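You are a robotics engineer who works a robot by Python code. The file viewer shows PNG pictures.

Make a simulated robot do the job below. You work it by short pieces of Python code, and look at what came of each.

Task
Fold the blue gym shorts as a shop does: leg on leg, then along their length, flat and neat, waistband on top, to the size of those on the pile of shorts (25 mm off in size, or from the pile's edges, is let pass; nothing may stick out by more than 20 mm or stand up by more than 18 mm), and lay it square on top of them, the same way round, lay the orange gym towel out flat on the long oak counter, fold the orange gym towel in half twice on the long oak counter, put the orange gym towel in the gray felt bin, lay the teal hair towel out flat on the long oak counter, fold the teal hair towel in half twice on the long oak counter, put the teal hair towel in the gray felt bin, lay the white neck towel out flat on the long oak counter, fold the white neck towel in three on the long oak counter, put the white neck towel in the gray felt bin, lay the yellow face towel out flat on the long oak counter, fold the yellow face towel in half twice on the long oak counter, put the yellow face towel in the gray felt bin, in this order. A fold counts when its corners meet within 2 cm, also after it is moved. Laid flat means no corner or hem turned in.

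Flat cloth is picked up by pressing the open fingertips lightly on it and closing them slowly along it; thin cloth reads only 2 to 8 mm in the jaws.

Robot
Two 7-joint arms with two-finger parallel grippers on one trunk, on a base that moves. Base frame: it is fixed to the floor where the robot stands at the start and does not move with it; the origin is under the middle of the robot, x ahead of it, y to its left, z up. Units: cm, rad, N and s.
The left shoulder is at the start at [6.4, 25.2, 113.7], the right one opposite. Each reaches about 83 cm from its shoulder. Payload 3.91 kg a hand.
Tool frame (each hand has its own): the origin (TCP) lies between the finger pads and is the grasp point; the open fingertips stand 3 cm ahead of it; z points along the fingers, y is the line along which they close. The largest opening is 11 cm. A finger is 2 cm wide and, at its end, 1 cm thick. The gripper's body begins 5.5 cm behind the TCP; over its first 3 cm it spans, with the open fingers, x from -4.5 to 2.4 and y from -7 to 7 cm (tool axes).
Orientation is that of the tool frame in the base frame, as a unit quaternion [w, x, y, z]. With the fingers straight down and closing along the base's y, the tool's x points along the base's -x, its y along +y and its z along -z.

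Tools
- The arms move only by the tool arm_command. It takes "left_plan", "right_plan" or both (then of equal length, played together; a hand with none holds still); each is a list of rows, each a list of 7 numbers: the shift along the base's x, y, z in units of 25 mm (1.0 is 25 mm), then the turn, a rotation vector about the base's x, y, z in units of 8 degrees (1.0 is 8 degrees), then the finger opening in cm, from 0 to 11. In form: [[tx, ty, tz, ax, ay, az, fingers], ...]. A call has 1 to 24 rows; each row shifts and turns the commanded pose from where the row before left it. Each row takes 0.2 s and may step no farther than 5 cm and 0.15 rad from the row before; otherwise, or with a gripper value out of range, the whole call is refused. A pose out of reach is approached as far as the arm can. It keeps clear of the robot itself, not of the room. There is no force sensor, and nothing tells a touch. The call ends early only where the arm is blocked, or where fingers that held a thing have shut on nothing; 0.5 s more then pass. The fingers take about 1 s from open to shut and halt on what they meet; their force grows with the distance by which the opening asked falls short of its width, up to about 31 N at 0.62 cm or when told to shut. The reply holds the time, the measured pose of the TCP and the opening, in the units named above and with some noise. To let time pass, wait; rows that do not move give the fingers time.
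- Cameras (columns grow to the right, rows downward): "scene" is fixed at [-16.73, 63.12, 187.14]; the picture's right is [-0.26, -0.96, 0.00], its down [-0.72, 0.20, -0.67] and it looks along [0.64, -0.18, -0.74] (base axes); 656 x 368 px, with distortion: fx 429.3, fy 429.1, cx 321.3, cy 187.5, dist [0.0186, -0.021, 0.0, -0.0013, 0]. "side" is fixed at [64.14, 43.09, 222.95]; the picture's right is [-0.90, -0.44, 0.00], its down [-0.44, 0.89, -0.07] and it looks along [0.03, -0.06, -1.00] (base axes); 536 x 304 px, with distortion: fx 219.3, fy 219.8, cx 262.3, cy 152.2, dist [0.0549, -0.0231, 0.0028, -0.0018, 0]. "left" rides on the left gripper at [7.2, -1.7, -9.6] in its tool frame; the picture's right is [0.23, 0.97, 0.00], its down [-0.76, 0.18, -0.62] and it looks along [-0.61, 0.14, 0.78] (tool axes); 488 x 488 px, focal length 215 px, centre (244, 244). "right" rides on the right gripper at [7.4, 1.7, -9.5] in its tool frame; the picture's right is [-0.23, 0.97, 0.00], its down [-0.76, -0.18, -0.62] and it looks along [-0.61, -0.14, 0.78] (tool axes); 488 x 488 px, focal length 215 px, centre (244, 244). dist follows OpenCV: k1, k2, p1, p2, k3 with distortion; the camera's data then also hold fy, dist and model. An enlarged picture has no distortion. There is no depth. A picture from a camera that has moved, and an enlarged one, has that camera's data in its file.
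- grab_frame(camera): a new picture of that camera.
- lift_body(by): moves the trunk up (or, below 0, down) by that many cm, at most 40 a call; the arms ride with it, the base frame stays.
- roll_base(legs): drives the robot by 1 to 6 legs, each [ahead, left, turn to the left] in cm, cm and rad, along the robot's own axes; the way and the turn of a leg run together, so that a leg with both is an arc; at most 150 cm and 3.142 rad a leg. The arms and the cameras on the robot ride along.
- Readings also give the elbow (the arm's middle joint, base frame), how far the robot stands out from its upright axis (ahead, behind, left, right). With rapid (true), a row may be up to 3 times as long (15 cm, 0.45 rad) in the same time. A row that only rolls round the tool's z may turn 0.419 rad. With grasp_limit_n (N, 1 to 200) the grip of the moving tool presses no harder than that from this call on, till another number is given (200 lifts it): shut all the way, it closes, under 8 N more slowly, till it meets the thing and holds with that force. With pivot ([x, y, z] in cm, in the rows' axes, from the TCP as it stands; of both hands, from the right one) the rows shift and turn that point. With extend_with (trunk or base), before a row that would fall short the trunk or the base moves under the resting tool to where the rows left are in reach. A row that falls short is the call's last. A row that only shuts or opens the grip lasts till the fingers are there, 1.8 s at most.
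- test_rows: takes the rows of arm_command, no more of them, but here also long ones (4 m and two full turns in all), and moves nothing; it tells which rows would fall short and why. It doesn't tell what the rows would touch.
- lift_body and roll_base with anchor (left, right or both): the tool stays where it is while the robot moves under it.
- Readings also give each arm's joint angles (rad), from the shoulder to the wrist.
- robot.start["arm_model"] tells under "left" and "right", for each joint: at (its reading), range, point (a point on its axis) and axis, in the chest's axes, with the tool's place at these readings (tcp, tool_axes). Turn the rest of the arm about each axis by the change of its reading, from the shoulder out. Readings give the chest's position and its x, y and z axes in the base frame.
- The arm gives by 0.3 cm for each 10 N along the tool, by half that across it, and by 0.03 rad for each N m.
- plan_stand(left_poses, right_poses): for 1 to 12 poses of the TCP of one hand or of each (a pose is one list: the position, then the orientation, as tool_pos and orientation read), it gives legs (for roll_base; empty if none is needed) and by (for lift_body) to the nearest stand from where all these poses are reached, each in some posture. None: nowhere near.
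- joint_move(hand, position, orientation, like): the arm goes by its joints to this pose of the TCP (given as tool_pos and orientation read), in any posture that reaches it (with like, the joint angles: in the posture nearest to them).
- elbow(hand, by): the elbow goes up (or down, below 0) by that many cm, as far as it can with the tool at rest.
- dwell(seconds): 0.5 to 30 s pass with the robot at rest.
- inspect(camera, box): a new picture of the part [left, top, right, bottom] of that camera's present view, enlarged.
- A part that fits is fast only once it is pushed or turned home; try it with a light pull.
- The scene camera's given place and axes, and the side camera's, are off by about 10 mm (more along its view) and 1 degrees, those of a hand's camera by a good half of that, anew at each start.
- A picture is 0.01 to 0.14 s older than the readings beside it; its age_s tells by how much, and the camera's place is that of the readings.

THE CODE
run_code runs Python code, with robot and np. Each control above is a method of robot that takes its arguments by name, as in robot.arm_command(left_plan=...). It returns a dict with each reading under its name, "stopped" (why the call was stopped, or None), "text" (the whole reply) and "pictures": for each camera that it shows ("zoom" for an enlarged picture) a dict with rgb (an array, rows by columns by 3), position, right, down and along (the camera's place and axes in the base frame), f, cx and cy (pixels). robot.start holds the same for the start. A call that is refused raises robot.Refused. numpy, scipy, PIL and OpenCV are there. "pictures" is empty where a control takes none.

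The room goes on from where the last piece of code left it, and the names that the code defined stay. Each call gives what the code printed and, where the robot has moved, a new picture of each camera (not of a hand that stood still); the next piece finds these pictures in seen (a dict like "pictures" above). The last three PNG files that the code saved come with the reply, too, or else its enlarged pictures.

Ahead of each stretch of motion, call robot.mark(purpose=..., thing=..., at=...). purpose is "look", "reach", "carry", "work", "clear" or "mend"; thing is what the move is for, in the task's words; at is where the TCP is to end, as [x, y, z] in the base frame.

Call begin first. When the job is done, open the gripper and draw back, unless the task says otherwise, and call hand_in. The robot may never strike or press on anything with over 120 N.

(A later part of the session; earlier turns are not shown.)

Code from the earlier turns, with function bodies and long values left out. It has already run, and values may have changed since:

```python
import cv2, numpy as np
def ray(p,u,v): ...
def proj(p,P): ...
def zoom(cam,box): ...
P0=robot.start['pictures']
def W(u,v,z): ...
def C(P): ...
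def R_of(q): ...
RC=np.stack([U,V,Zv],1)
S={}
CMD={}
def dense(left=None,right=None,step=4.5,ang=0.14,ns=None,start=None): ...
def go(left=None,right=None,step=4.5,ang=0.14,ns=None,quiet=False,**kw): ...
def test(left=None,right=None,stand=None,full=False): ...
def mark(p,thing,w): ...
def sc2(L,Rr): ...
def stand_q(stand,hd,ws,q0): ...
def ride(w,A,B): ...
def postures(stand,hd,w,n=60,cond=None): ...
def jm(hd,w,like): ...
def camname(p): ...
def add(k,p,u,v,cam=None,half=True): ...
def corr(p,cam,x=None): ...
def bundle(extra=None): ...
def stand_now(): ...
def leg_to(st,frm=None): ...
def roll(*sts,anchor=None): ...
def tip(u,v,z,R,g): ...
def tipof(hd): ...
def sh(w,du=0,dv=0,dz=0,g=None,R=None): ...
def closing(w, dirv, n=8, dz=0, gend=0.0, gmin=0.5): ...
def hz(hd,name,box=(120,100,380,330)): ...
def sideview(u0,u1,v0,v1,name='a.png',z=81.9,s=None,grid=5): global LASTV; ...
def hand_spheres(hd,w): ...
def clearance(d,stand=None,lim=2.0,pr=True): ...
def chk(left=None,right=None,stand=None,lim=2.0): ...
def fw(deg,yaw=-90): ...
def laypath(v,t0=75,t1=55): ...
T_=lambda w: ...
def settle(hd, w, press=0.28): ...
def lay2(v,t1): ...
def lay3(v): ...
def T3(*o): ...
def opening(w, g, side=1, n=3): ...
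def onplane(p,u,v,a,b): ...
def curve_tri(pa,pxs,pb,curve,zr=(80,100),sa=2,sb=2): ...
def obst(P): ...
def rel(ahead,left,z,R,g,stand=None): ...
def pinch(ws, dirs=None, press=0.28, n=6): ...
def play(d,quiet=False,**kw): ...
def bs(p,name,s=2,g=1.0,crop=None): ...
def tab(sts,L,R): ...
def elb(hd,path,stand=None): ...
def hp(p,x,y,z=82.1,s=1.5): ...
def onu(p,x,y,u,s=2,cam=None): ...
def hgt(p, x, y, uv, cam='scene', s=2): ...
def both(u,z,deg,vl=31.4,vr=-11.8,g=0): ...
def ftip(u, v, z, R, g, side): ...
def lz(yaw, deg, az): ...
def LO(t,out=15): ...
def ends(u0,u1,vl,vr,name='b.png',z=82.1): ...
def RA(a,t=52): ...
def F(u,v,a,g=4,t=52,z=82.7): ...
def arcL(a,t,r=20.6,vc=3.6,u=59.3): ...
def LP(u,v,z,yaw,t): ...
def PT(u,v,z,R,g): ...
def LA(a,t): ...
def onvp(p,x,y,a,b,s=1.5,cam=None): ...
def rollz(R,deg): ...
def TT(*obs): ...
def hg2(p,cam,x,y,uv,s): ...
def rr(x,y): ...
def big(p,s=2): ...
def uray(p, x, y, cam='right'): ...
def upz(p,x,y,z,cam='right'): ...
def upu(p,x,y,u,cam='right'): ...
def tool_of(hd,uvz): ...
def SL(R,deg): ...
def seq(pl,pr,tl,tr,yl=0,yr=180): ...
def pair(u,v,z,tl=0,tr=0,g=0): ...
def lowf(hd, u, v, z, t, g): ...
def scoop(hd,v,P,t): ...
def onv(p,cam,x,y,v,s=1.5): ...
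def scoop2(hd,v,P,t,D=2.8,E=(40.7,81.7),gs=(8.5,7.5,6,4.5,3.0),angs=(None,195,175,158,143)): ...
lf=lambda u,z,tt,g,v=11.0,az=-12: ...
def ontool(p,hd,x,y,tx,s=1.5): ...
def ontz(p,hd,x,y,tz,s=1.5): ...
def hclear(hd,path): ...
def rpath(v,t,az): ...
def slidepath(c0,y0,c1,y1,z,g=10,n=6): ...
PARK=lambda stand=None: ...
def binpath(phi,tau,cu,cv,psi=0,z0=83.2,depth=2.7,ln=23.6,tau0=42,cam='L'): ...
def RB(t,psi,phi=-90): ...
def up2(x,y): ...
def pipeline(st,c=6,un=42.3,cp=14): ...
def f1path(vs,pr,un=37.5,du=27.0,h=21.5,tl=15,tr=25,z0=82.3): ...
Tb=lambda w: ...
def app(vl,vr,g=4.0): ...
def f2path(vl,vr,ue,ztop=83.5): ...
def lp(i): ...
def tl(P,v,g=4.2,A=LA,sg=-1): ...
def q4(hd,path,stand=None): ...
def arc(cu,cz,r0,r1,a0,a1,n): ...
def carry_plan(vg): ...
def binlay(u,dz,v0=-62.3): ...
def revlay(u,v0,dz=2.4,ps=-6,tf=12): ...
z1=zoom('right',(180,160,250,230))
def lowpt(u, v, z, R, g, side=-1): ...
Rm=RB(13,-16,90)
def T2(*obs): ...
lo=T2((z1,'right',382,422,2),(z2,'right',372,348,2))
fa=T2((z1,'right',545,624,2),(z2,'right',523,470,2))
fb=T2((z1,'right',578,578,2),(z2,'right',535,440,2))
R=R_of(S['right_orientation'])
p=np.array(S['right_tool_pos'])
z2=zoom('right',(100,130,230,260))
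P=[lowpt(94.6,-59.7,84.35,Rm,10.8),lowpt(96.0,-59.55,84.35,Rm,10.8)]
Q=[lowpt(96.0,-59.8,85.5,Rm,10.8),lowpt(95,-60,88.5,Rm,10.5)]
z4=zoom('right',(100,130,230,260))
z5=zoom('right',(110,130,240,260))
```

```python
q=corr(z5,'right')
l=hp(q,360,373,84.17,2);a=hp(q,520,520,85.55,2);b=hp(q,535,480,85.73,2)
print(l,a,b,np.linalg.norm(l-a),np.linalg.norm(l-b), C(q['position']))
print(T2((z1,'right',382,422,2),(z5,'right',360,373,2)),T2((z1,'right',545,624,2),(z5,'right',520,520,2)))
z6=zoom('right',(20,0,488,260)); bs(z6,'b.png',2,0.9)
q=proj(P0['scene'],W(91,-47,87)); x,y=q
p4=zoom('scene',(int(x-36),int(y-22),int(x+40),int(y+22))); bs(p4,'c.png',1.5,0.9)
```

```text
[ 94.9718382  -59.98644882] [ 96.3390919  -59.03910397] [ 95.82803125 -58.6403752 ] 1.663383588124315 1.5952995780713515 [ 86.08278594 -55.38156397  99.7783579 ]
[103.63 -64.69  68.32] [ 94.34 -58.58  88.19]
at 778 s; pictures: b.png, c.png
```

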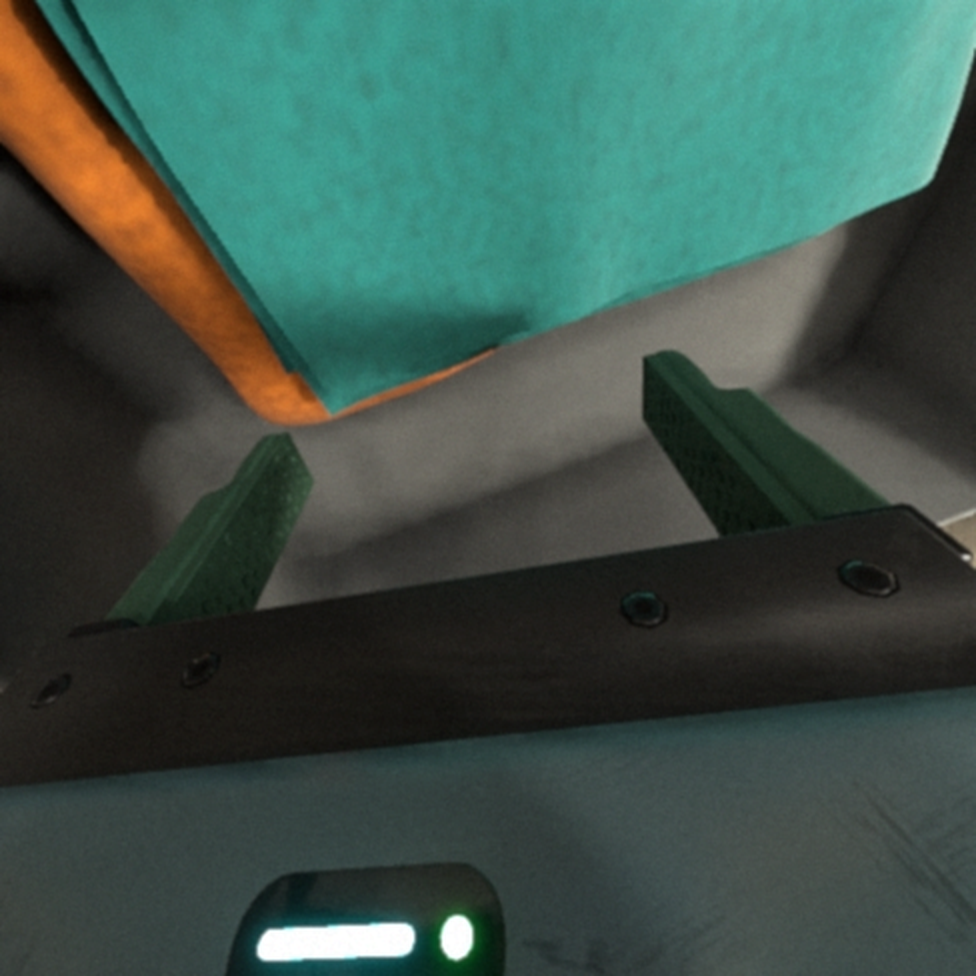

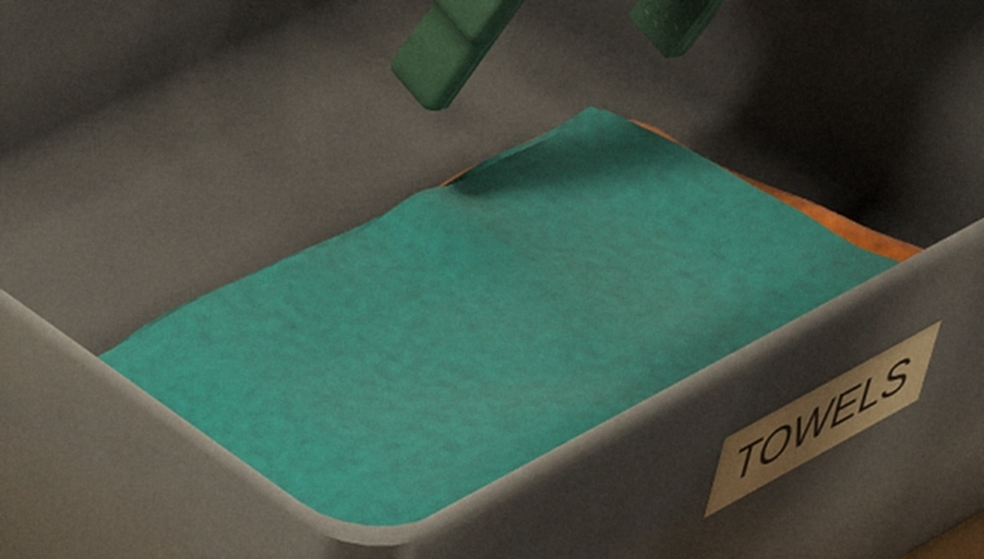

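```python
def camat(hd,w): 
    return C(w[0]+w[1]@np.array([7.4,1.7 if hd=='right' else -1.7,-9.5])).round(1)
for u,v,z,ln,az,yw in ((86,-56,91,30,80,80),(86,-56,91,28,70,70),(88,-55.5,90.5,30,60,60),(89,-55,90,34,55,55),(85,-55,90.5,34,75,70),(90,-55,89.5,36,45,50)):
    w=PT(u,v,z,lz(yw,ln,az),10.5); P=[PT(91,-54,94,lz(yw/2,22,az*.8),10.5),w]
    print((u,v,z,ln,az,yw),camat('right',w),tool_of('right',(95.5,-59.3,85)) if 0 else (w[1].T@(W(95.5,-59.3,85)-w[0])).round(1),hclear('right',dense(None,P,step=1)['right']),test(None,P)[:90])
```

```text
(86, -56, 91, 30, 80, 80) [ 82.1 -68.2  98.1] [ 4.4 -9.9  7.4] (-0.0, 'finger', 12) every row is in reach
(86, -56, 91, 28, 70, 70) [ 80.2 -67.1  98.6] [  2.7 -10.1   8.4] (-0.0, 'finger', 13) every row is in reach
(88, -55.5, 90.5, 30, 60, 60) [ 80.2 -65.6  97.6] [ 2.4 -8.4  8. ] (1.1, 'cam', 12) every row is in reach
(89, -55, 90, 34, 55, 55) [ 80.1 -64.8  96.2] [ 2.6 -7.8  7.3] (-0.3, 'cam', 12) every row is in reach
(85, -55, 90.5, 34, 75, 70) [ 79.4 -66.9  96.8] [  3.3 -11.6   6.8] (-0.8, 'finger', 13) every row is in reach
(90, -55, 89.5, 36, 45, 50) [ 79.8 -63.8  95.2] [ 2.6 -6.7  7.1] (-1.4, 'cam', 12) every row is in reach
at 778 s; pictures: scene, side
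```

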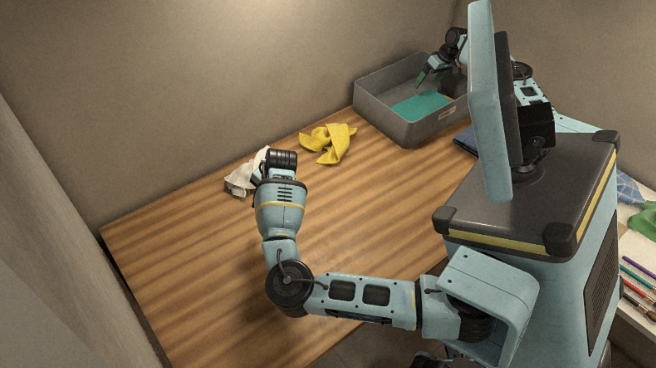

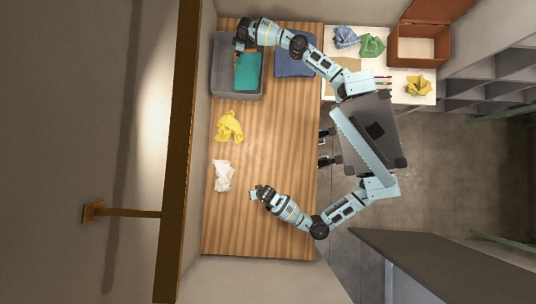

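```python
w=PT(87.3,-56,91.2,lz(78,30,76),4.4); P=[PT(91,-54,93.5,lz(40,22,55),7),w]
print(camat('right',w),hclear('right',dense(None,P,step=1)['right']))
if chk(None,P):
    mark('look','teal hair towel',w); go(None,P,step=2.5)
    pf=corr(zoom('right',(0,0,488,488)),'right'); x,y=proj(pf,W(94.5,-59.3,85.2)); print(x,y)
    z7=zoom('right',(int(x-42),int(y-42),int(x+42),int(y+42))); bs(z7,'b.png',2,1.3)
    z8=zoom('right',(int(x-60),int(y-150),int(x+200),int(y+110))); bs(z8,'c.png',2,1.3)
    sideview(90,100,-63,-54,'a.png',z=87,s=70,grid=1)
```

```text
[ 82.8 -68.   98.3] (2.4, 'cam', 10)
t 781.1 right uvz [ 87.14 -57.48  93.76] g 4.39 err [ 0.2  -0.02 -0.04] elbow [ 57. -53. 112.]
128.3440806280018 148.37359607964834
Traceback (most recent call last):
  File "code337", line 7, in <module>
    z8=zoom('right',(int(x-60),int(y-150),int(x+200),int(y+110))); bs(z8,'c.png',2,1.3)
  File "code2", line 33, in zoom
    return robot.inspect(camera=cam,box=list(box))['pictures']['zoom']
           ~~~~~~~~~~~~~^^^^^^^^^^^^^^^^^^^^^^^^^^
Refused: -1 is not a number from 0 to 488
at 781 s; pictures: scene, right, side, b.png
```

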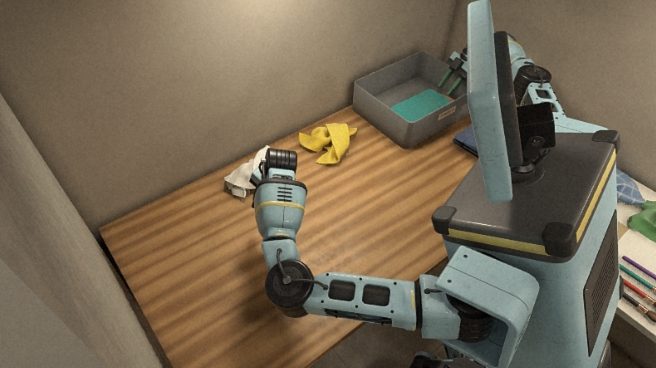

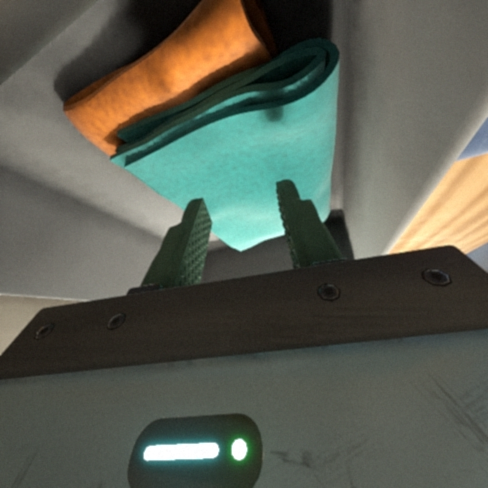

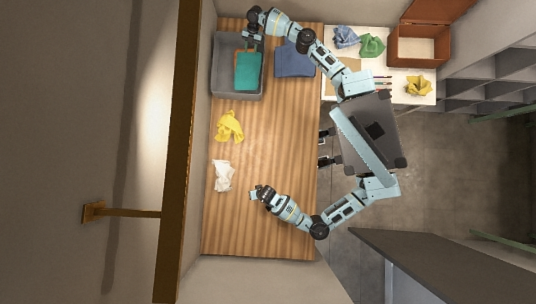

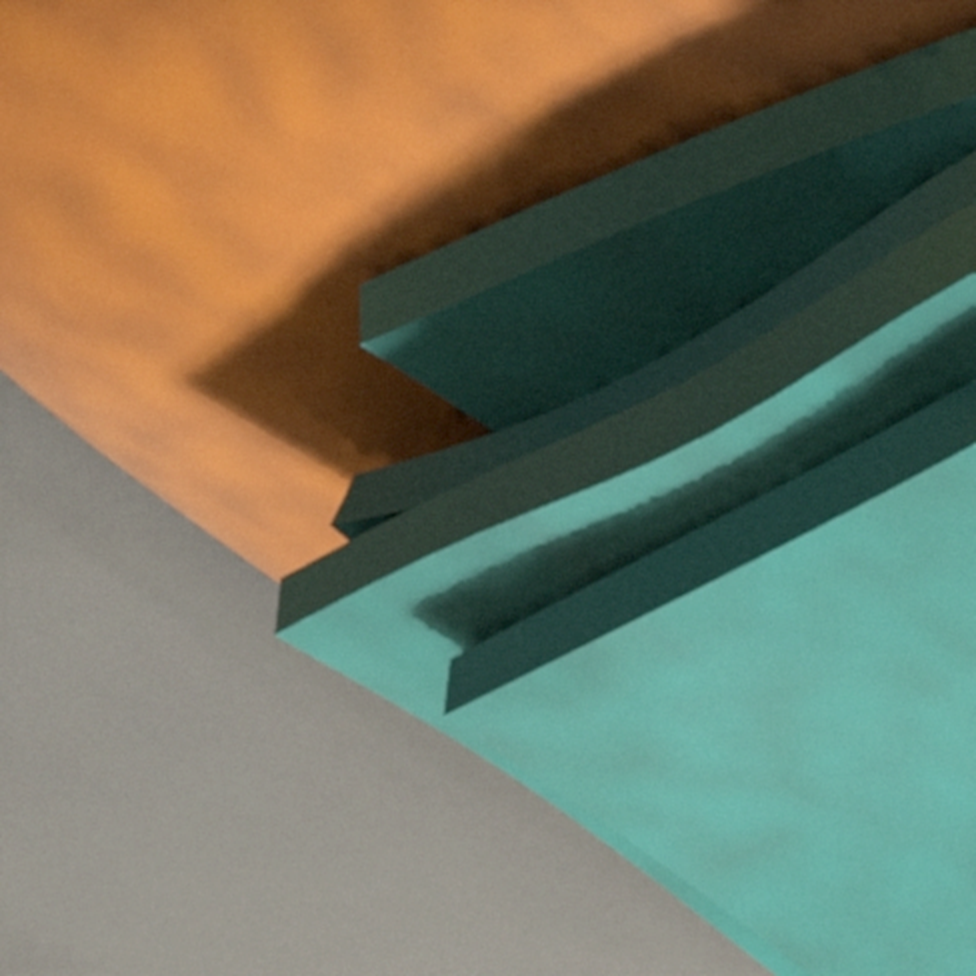

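```python
nB=T2((z7,'right',360,346,2),(z5,'right',360,373,2)); fA=T2((z7,'right',276,633,2),(z5,'right',520,520,2))
sideview(90,100,-63,-54,'a.png',z=86,s=90,grid=1)
fB=np.r_[hp(corr(z7,'right'),444,713,fA[2]+.45,2),fA[2]+.45]; nA=np.r_[hp(corr(z7,'right'),332,525,fA[2]-.45,2),fA[2]-.45]
cs=dict(nB=nB,nA=nA,fA=fA,fB=fB); print({k:v.round(2).tolist() for k,v in cs.items()})
import itertools
for a,b in itertools.combinations(cs,2): print(a,b,np.linalg.norm((cs[a]-cs[b])[:2]).round(2),np.linalg.norm(cs[a]-cs[b]).round(2))
z8=zoom('right',(80,10,360,290)); bs(z8,'c.png',2,1.4)
```

```text
{'nB': [94.92, -59.95, 84.35], 'nA': [95.99, -59.31, 84.72], 'fA': [96.63, -59.14, 85.17], 'fB': [95.91, -58.44, 85.62]}
nB nA 1.25 1.3
nB fA 1.89 2.06
nB fB 1.81 2.21
nA fA 0.66 0.8
nA fB 0.88 1.26
fA fB 1.01 1.1
at 781 s; pictures: a.png, c.png
```

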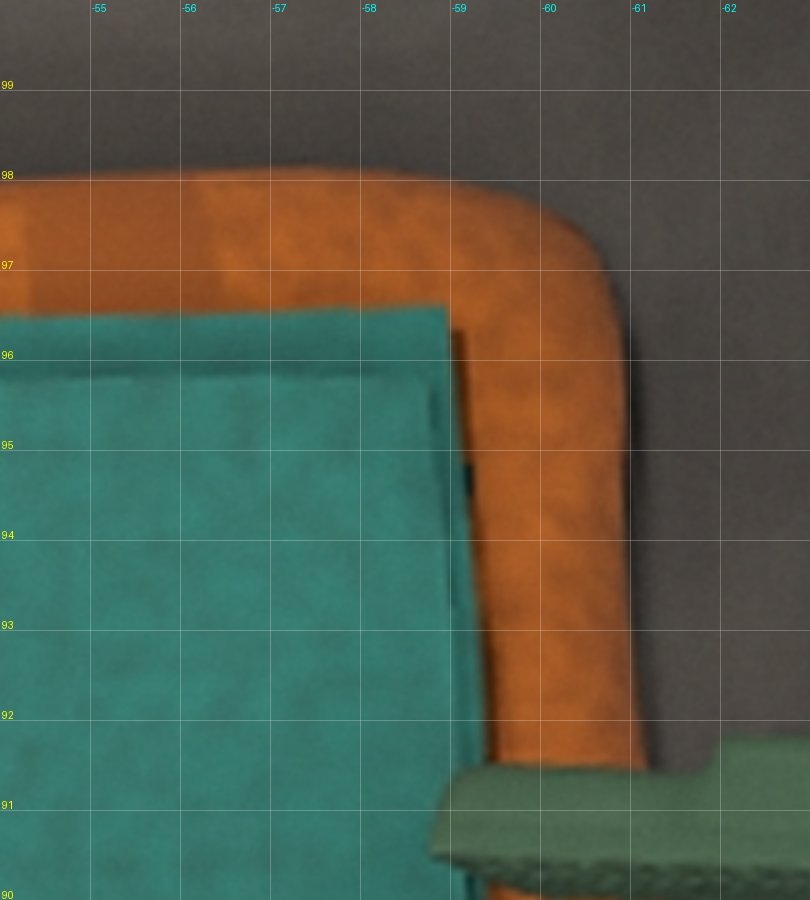

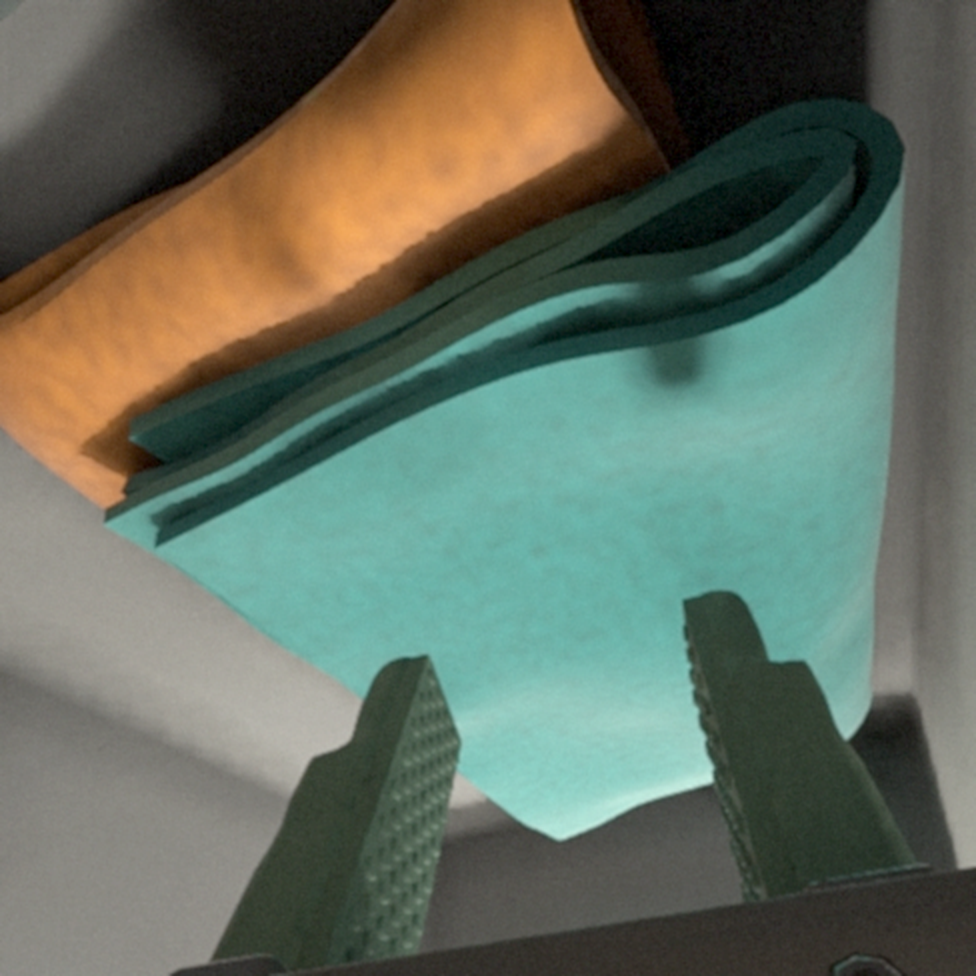

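```python
for nm,v,pts in (('fB top',-58.7,[(160,546),(350,440),(480,385),(600,354),(700,336),(790,296),(860,240),(900,180)]),('fA top',-59.2,[(110,520),(350,398),(480,318),(600,284),(700,274),(780,240),(850,175)]),('nA top',-59.2,[(560,265),(640,225),(720,185),(800,158)])):
    print(nm,[onv(z8,'right',x,y,v,2).tolist() for x,y in pts])
t=sideview(76,100,-64,-44,'a.png',z=86,s=40,grid=1)
```

```text
fB top [[95.4, -58.7, 86.0], [90.3, -58.7, 85.7], [87.5, -58.7, 85.9], [85.2, -58.7, 86.6], [83.6, -58.7, 87.2], [82.3, -58.7, 87.2], [81.1, -58.7, 86.8], [80.4, -58.7, 86.0]]
fA top [[96.4, -59.2, 85.2], [89.9, -59.2, 85.3], [87.1, -59.2, 85.0], [84.9, -59.2, 85.7], [83.4, -59.2, 86.6], [82.2, -59.2, 86.7], [81.1, -59.2, 86.1]]
nA top [[85.5, -59.2, 84.8], [84.1, -59.2, 84.8], [82.8, -59.2, 84.9], [81.6, -59.2, 85.2]]
at 781 s; pictures: a.png
```

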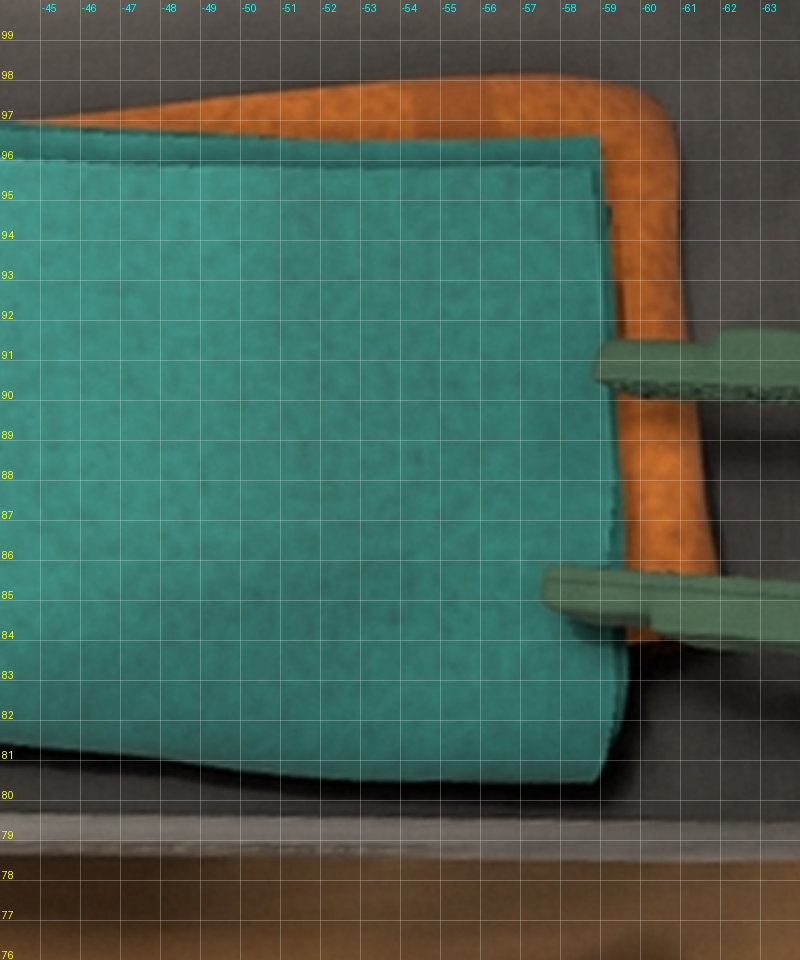

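```python
Rw=lz(88,6,20)
f=lambda u,v,z: ftip(u,v,z,Rw,4.4,1)   # +y finger = the one toward the robot; pad face place
print(C(f(84.7,-56.4,86.3)[0]),Rw[:,1]@RC)
P=[f(84.9,-56.3,88.5),f(84.9,-56.3,86.35)]; D=[f(83.4,-56.7,86.3)]
print(hclear('right',dense(None,P+D,step=1)['right']))
if chk(None,P+D):
    mark('mend','teal hair towel',D[0]); go(None,P,step=[2,0.8])
    pf=corr(zoom('right',(0,0,488,488)),'right'); x,y=proj(pf,W(95.5,-59.3,85.2)); bx=(max(0,int(x-30)),int(y-30),int(x+50),int(y+50))
    za=zoom('right',bx); bs(za,'a.png',1.5,1.3)
    go(None,D,step=0.4)
    pf=corr(zoom('right',(0,0,488,488)),'right'); x,y=proj(pf,W(95.5,-59.3,85.2)); bx=(max(0,int(x-30)),int(y-30),int(x+50),int(y+50))
    zb=zoom('right',bx); bs(zb,'b.png',1.5,1.3)
    bs(zoom('right',(30,60,400,330)),'c.png',1.8,1.4)
```

```text
[ 86.59348557 -56.58785324  89.49678331] [-0.99461793  0.03663669 -0.0969171 ]
(-0.0, 'body', 8)
CLOSE {('right', 'bin'): (-0.0, 'body', 5)}
at 781 s; pictures: scene, side
```

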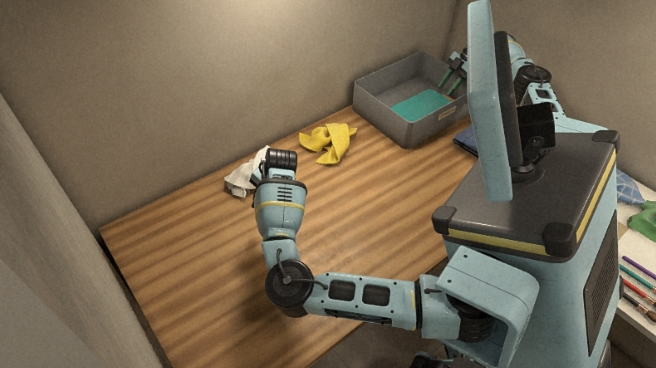

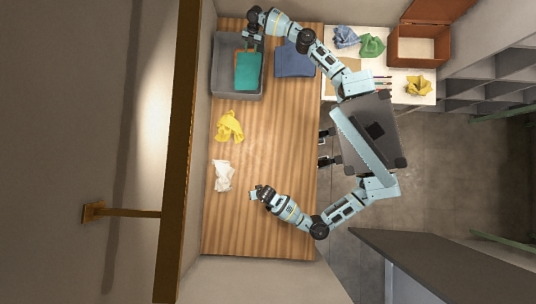

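```python
Rw=lz(88,3,10)
f=lambda u,v,z: ftip(u,v,z,Rw,8.0,1)
P=[f(84.9,-56.3,88.7),f(84.9,-56.3,86.35)]; D=[f(83.4,-56.7,86.3)]
print(hclear('right',dense(None,P+D,step=1)['right']))
def cshot(name):
    pf=corr(zoom('right',(0,0,488,488)),'right'); x,y=proj(pf,W(95.5,-59.3,85.2)); bx=(max(0,int(x-35)),max(0,int(y-40)),int(x+45),int(y+40))
    z=zoom('right',bx); bs(z,name,1.5,1.3); return z
if chk(None,P+D):
    mark('mend','teal hair towel',D[0]); go(None,P,step=[2,0.8])
    za=cshot('a.png')
    go(None,D,step=0.4)
    zb=cshot('b.png')
    bs(zoom('right',(60,60,430,330)),'c.png',1.8,1.4)
```

```text
(1.1, 'body', 8)
CLOSE {('right', 'bin'): (1.1, 'body', 5)}
t 782.9 right uvz [ 88.93 -56.64  89.5 ] g 8.00 err [ 0.19 -0.17 -0.05] elbow [ 58. -52. 112.]
t 784.0 right uvz [ 87.49 -57.01  89.56] g 7.99 err [ 0.25 -0.14  0.06] elbow [ 56. -54. 112.]
at 784 s; pictures: scene, right, side, a.png, b.png, c.png
```

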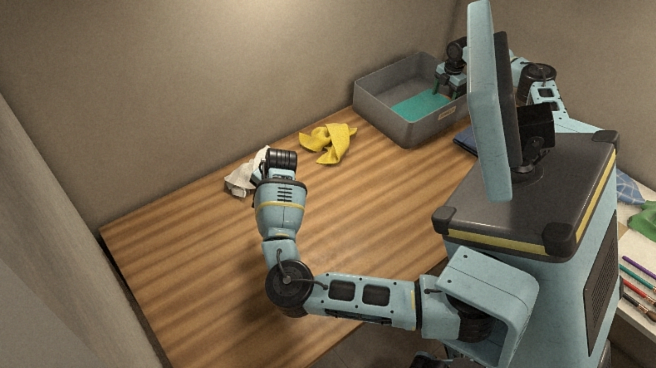

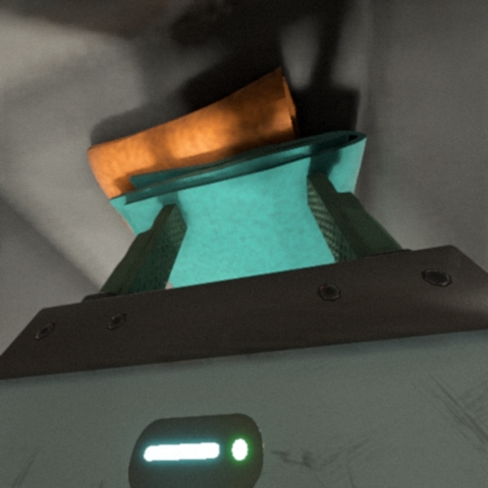

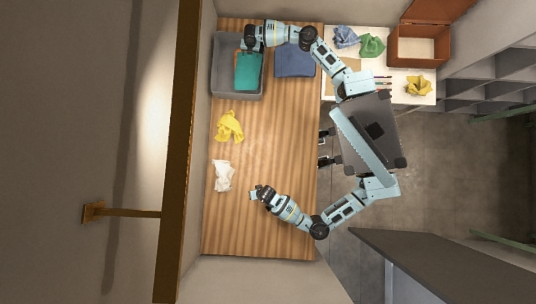

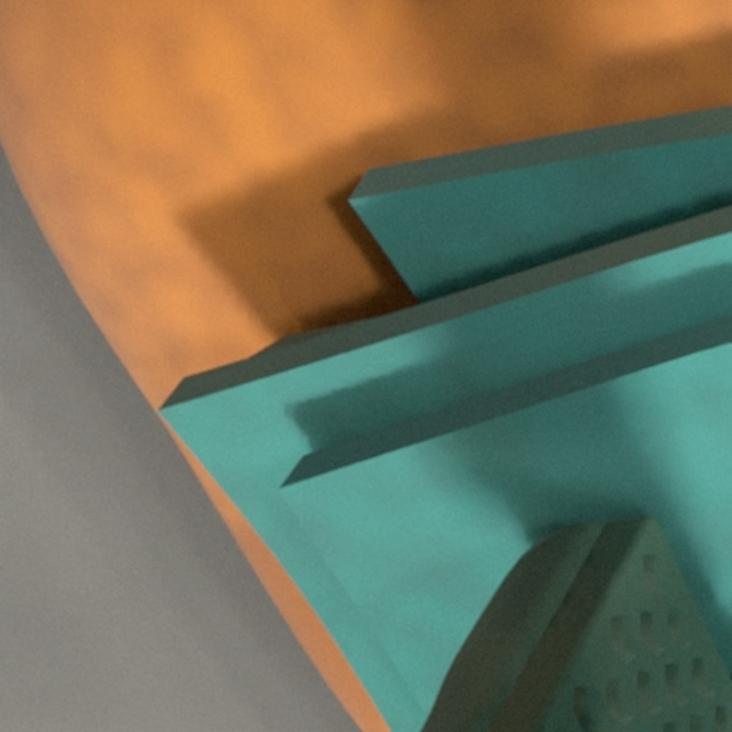

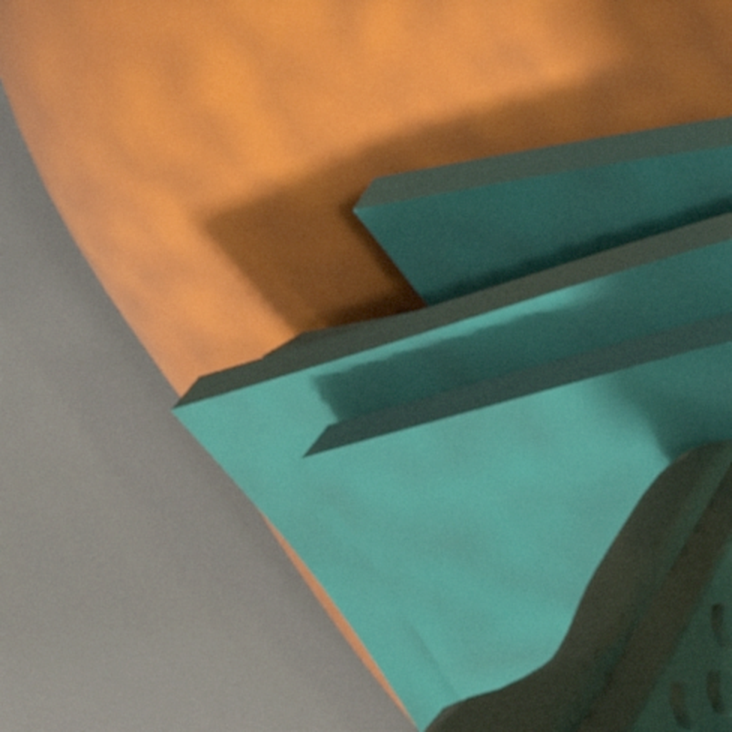

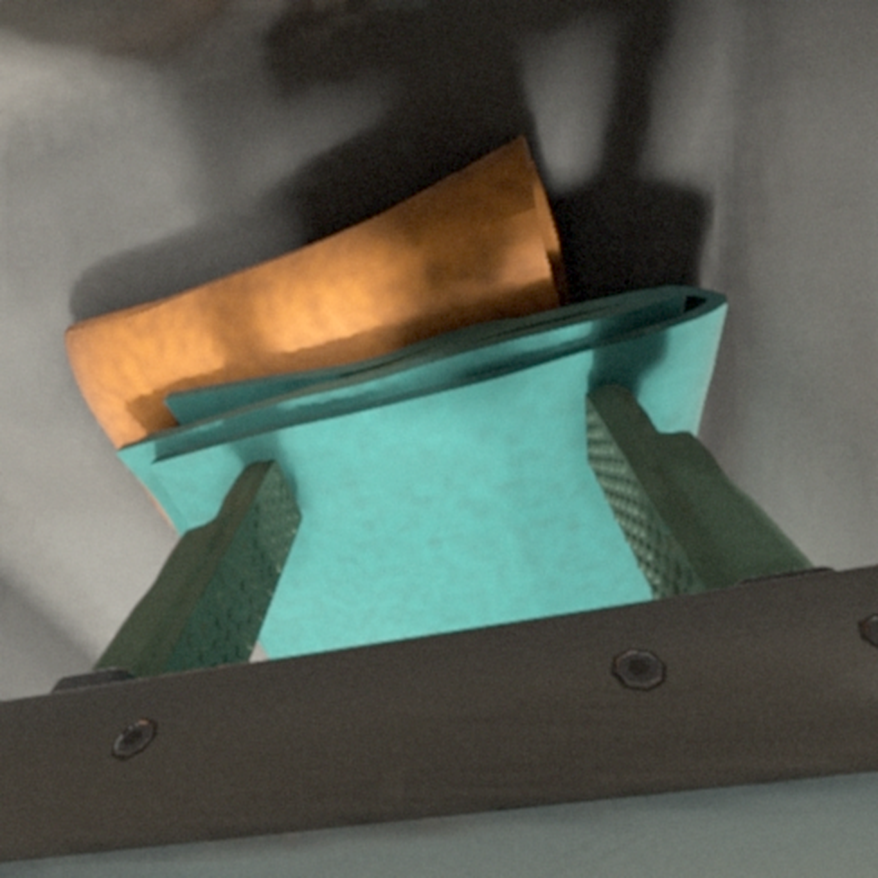

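```python
print('z7+za', T2((z7,'right',360,346,2),(za,'right',348,200,1.5)),T2((z7,'right',276,633,2),(za,'right',160,409,1.5)),T2((z7,'right',444,713,2),(za,'right',281,487,1.5)))
Z=dict(nB=84.35,fA=85.17,fB=85.62)
for nm,z_,pts in (('za',za,dict(nB=(348,200),fA=(160,409),fB=(281,487))),('zb',zb,dict(nB=(353,210),fA=(172,409),fB=(302,458)))):
    c={k:np.r_[hp(corr(z_,'right'),*pts[k],Z[k],1.5),Z[k]] for k in pts}
    print(nm,{k:v.round(2).tolist() for k,v in c.items()},[(a,b,np.linalg.norm((c[a]-c[b])[:2]).round(2),np.linalg.norm(c[a]-c[b]).round(2)) for a,b in (('nB','fA'),('nB','fB'))])
```

```text
z7+za [ 94.84 -60.17  84.66] [ 96.61 -59.3   85.36] [ 95.62 -58.77  86.04]
za {'nB': [95.14, -60.16, 84.35], 'fA': [96.9, -59.31, 85.17], 'fB': [96.05, -58.68, 85.62]} [('nB', 'fA', np.float64(1.96), np.float64(2.13)), ('nB', 'fB', np.float64(1.75), np.float64(2.16))]
zb {'nB': [95.11, -60.17, 84.35], 'fA': [96.89, -59.33, 85.17], 'fB': [95.78, -58.87, 85.62]} [('nB', 'fA', np.float64(1.97), np.float64(2.13)), ('nB', 'fB', np.float64(1.46), np.float64(1.94))]
at 784 s; pictures: none, as the robot has not moved
```

```python
print('tube outer',hp(corr(zoom('right',(0,0,488,488)),'right'),366,139,85.8,1))
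for yw,ln,az in ((88,20,-10),(88,26,-10),(88,32,-10),(80,26,-25),(80,32,-25)):
    Rn=lz(yw,ln,az)
    def fo(u,v,z): return [W(u,v,z)-2.7*Rn[:,2]-Rn[:,1]*0.75,Rn,0]   # outer tip of the finger toward the robot
    P=[sh(CMD['right'],dz=2.5),PT(95,-58,89.5,lz(yw,ln*.7,az),2),fo(97.9,-58.3,87),fo(97.7,-58.3,84.9),fo(95.6,-58.3,84.9)]
    print(yw,ln,az,hclear('right',dense(None,P,step=1)['right']),test(None,P)[:150])
```

```text
tube outer [ 80.21362313 -59.2515011 ]
88 20 -10 (0.3, 'cam', 21) every row is in reach
88 26 -10 (-0.2, 'cam', 17) every row is in reach
88 32 -10 (-0.7, 'cam', 20) every row is in reach
80 26 -25 (1.2, 'cam', 20) every row is in reach
80 32 -25 (1.2, 'cam', 20) every row is in reach
at 784 s; pictures: scene, side, 1704_zoom.png
```

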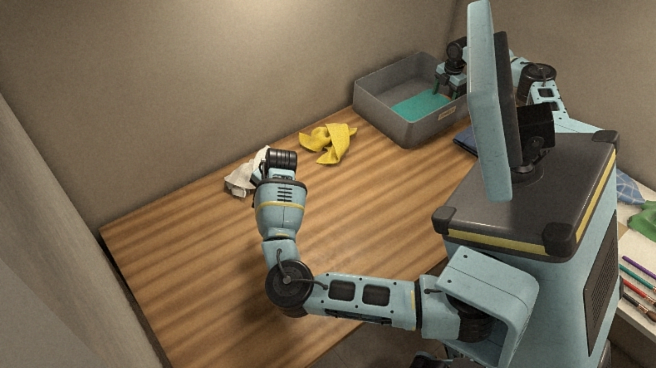

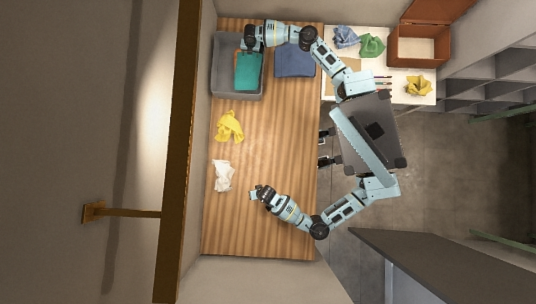

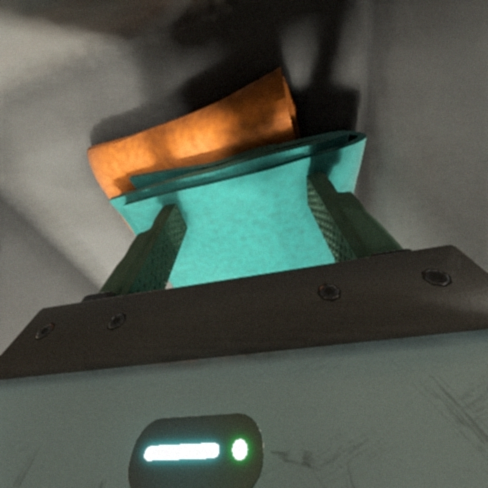

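```python
Rw2=lz(88,4,10)
P=[ftip(84.6,-56.6,87.3,Rw2,9.3,1),ftip(85.2,-56.6,86.6,Rw2,9.6,1),ftip(85.0,-56.7,85.75,Rw2,9.6,1)]; D=[ftip(83.5,-56.9,85.75,Rw2,9.6,1)]
print(hclear('right',dense(None,P+D,step=.5)['right']))
if chk(None,P+D):
    go(None,P,step=0.7); za=cshot('a.png'); go(None,D,step=0.4); zb=cshot('b.png')
    bs(zoom('right',(60,60,430,330)),'c.png',1.8,1.4)
```

```text
(1.5, 'body', 13)
CLOSE {('right', 'bin'): (1.5, 'body', 3)}
t 786.0 right uvz [ 89.84 -57.03  89.16] g 9.60 err [ 0.26 -0.12  0.09] elbow [ 58. -52. 112.]
t 787.0 right uvz [ 88.33 -57.18  89.14] g 9.59 err [ 0.25 -0.07  0.07] elbow [ 57. -53. 112.]
at 787 s; pictures: scene, right, side, a.png, b.png, c.png
```

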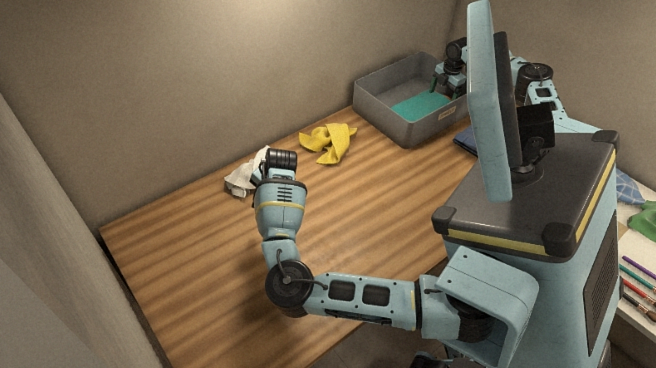

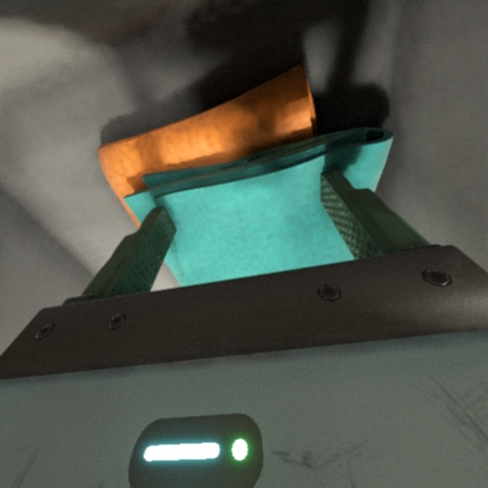

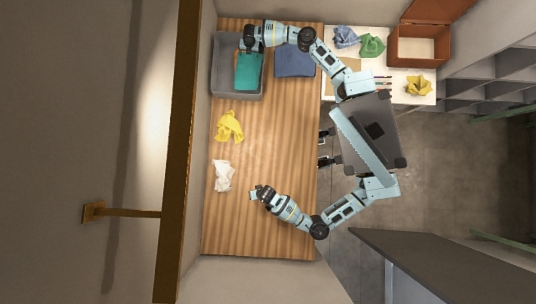

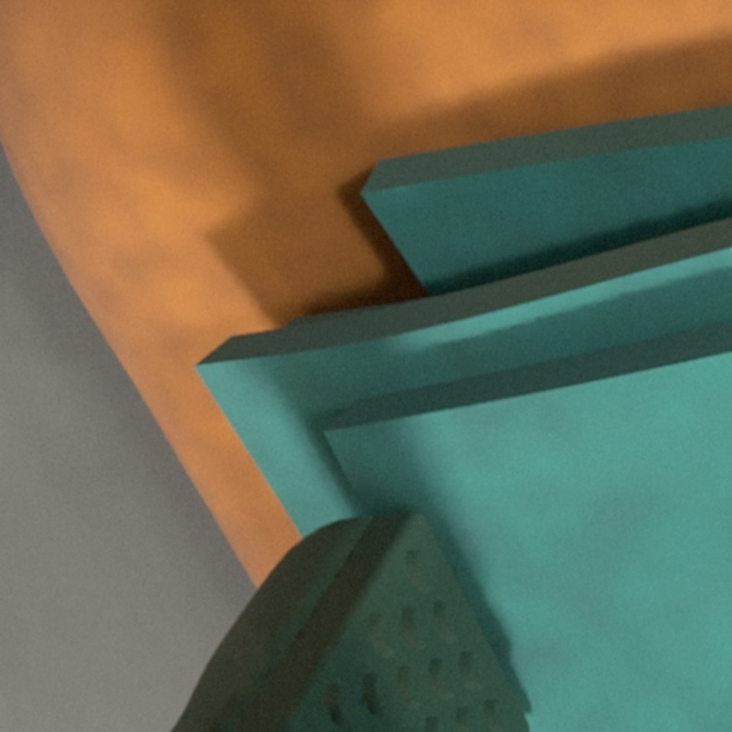

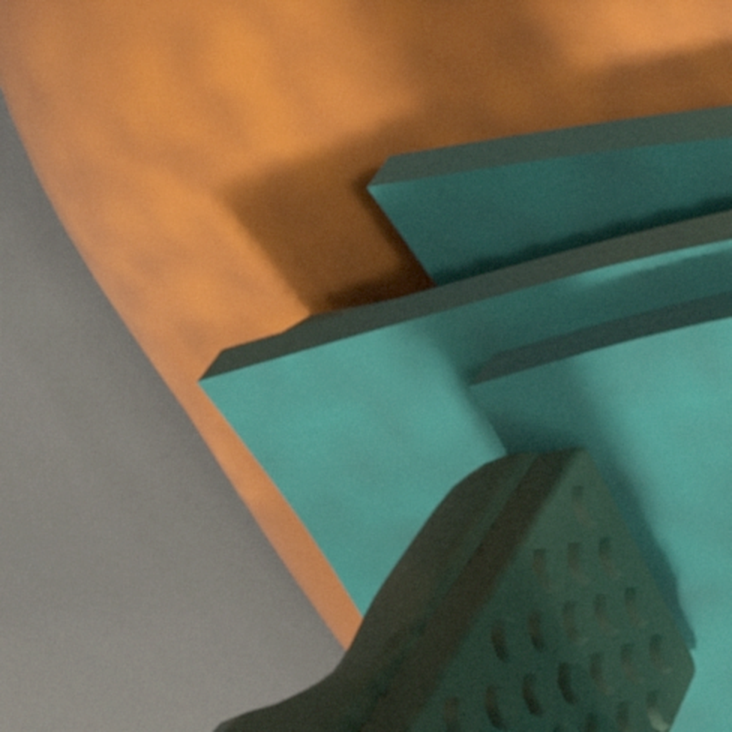

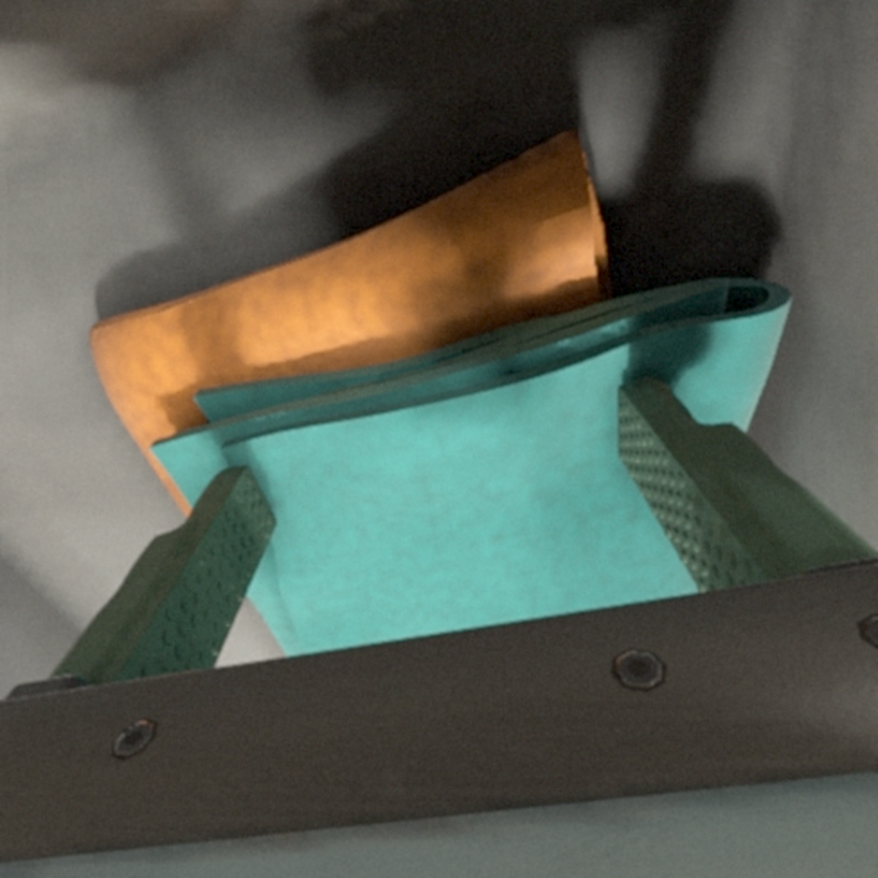

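```python
def cpos(z_,pts,s=1.5,Z=dict(nB=84.6,nA=85.0,fA=85.4,fB=85.85)):
    c={k:np.r_[hp(corr(z_,'right'),*pts[k],Z[k],s),Z[k]] for k in pts}
    print({k:v.round(2).tolist() for k,v in c.items()},[(a,b,float(np.linalg.norm((c[a]-c[b])[:2]).round(2)),float(np.linalg.norm(c[a]-c[b]).round(2))) for a,b in itertools.combinations(c,2)]); return c
cpos(zb,dict(nB=(366,187),fA=(198,381),fB=(468,385)))
Rn=lz(80,24,-25)
def fo(u,v,z): return [W(u,v,z)-2.7*Rn[:,2]-Rn[:,1]*0.75,Rn,0]
P=[sh(CMD['right'],dz=2.0),PT(95,-57.6,88.8,lz(83,16,-22),2),fo(97.7,-57.9,87),fo(97.6,-57.9,85.15)]
print(hclear('right',dense(None,P+[fo(95.6,-57.9,85.1)],step=1)['right']))
if chk(None,P+[fo(95.6,-57.9,85.1)]):
    go(None,P,step=[1,2.5,2,0.9]); za=cshot('a.png')
    bs(zoom('right',(150,120,430,330)),'c.png',1.8,1.4)
```

```text
{'nB': [94.78, -60.32, 84.6], 'fA': [96.34, -59.53, 85.4], 'fB': [94.05, -59.19, 85.85]} [('nB', 'fA', 1.75, 1.92), ('nB', 'fB', 1.35, 1.84), ('fA', 'fB', 2.31, 2.36)]
(1.6, 'cam', 17)
CLOSE {('right', 'bin'): (1.6, 'cam', 7)}
t 789.8 right uvz [ 97.49 -57.6   87.89] g 0.00 err [ 0.2  -0.06 -0.02] elbow [ 61. -49. 111.]
at 790 s; pictures: scene, right, side, a.png, c.png
```

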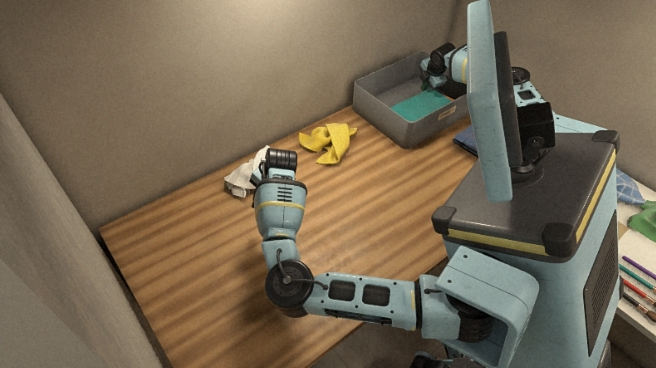

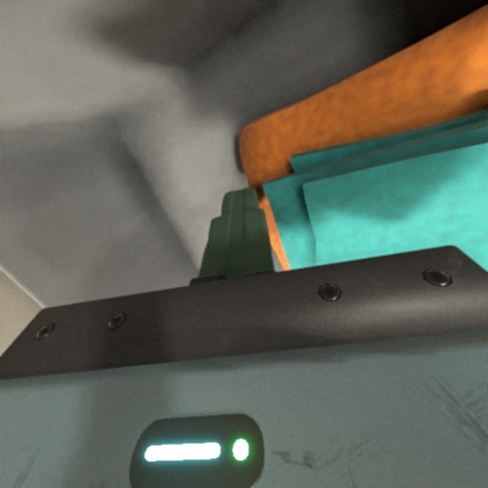

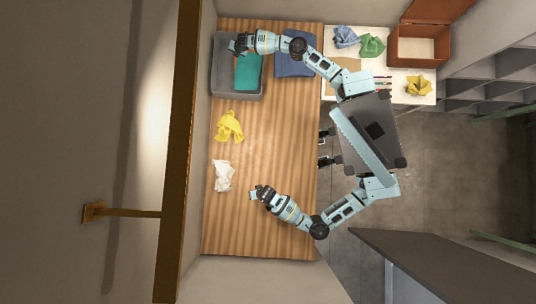

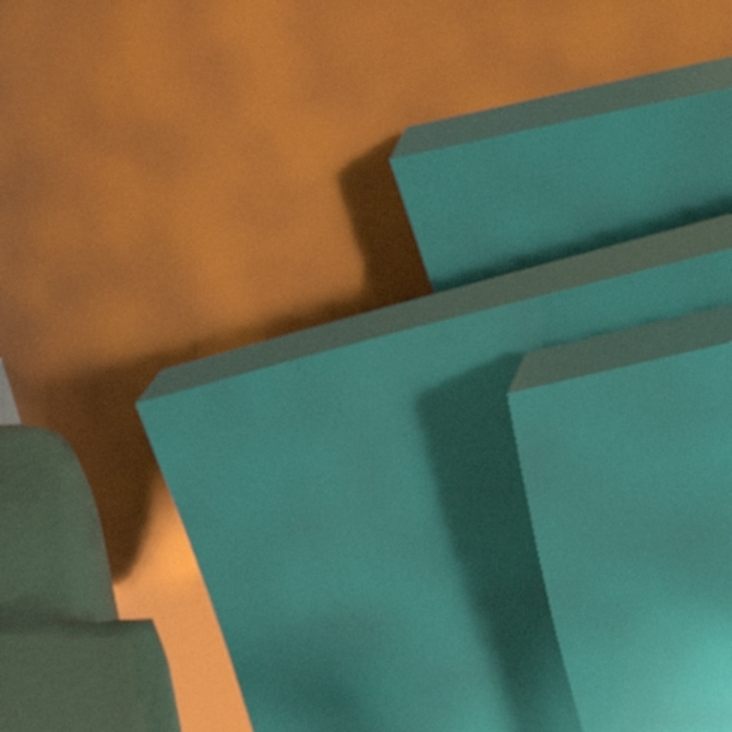

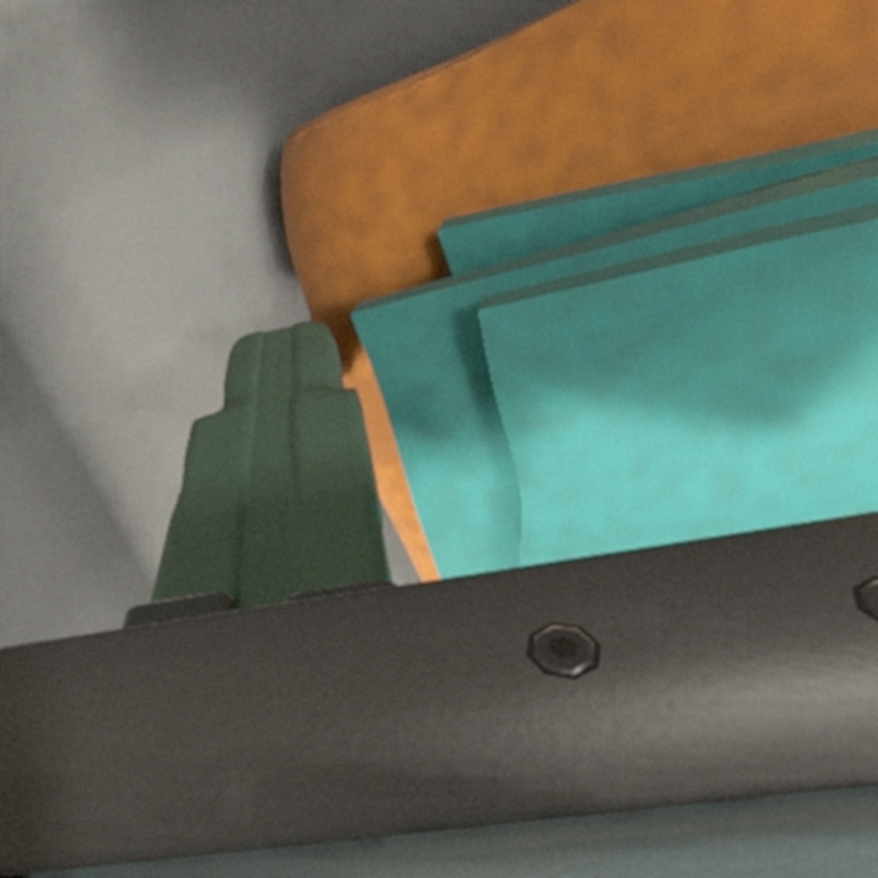

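```python
cpos(za,dict(nB=(390,158),fA=(137,405),fB=(508,394)))
go(None,[fo(95.5,-58.0,85.1)],step=0.4); zb=cshot('b.png')
bs(zoom('right',(150,100,488,330)),'c.png',1.8,1.4)
```

```text
{'nB': [95.0, -60.26, 84.6], 'fA': [96.62, -59.46, 85.4], 'fB': [94.33, -59.13, 85.85]} [('nB', 'fA', 1.8, 1.97), ('nB', 'fB', 1.32, 1.82), ('fA', 'fB', 2.31, 2.36)]
t 791.4 right uvz [ 95.38 -57.69  87.86] g 0.00 err [ 0.19 -0.05 -0.  ] elbow [ 58. -52. 111.]
at 791 s; pictures: scene, right, side, b.png, c.png
```

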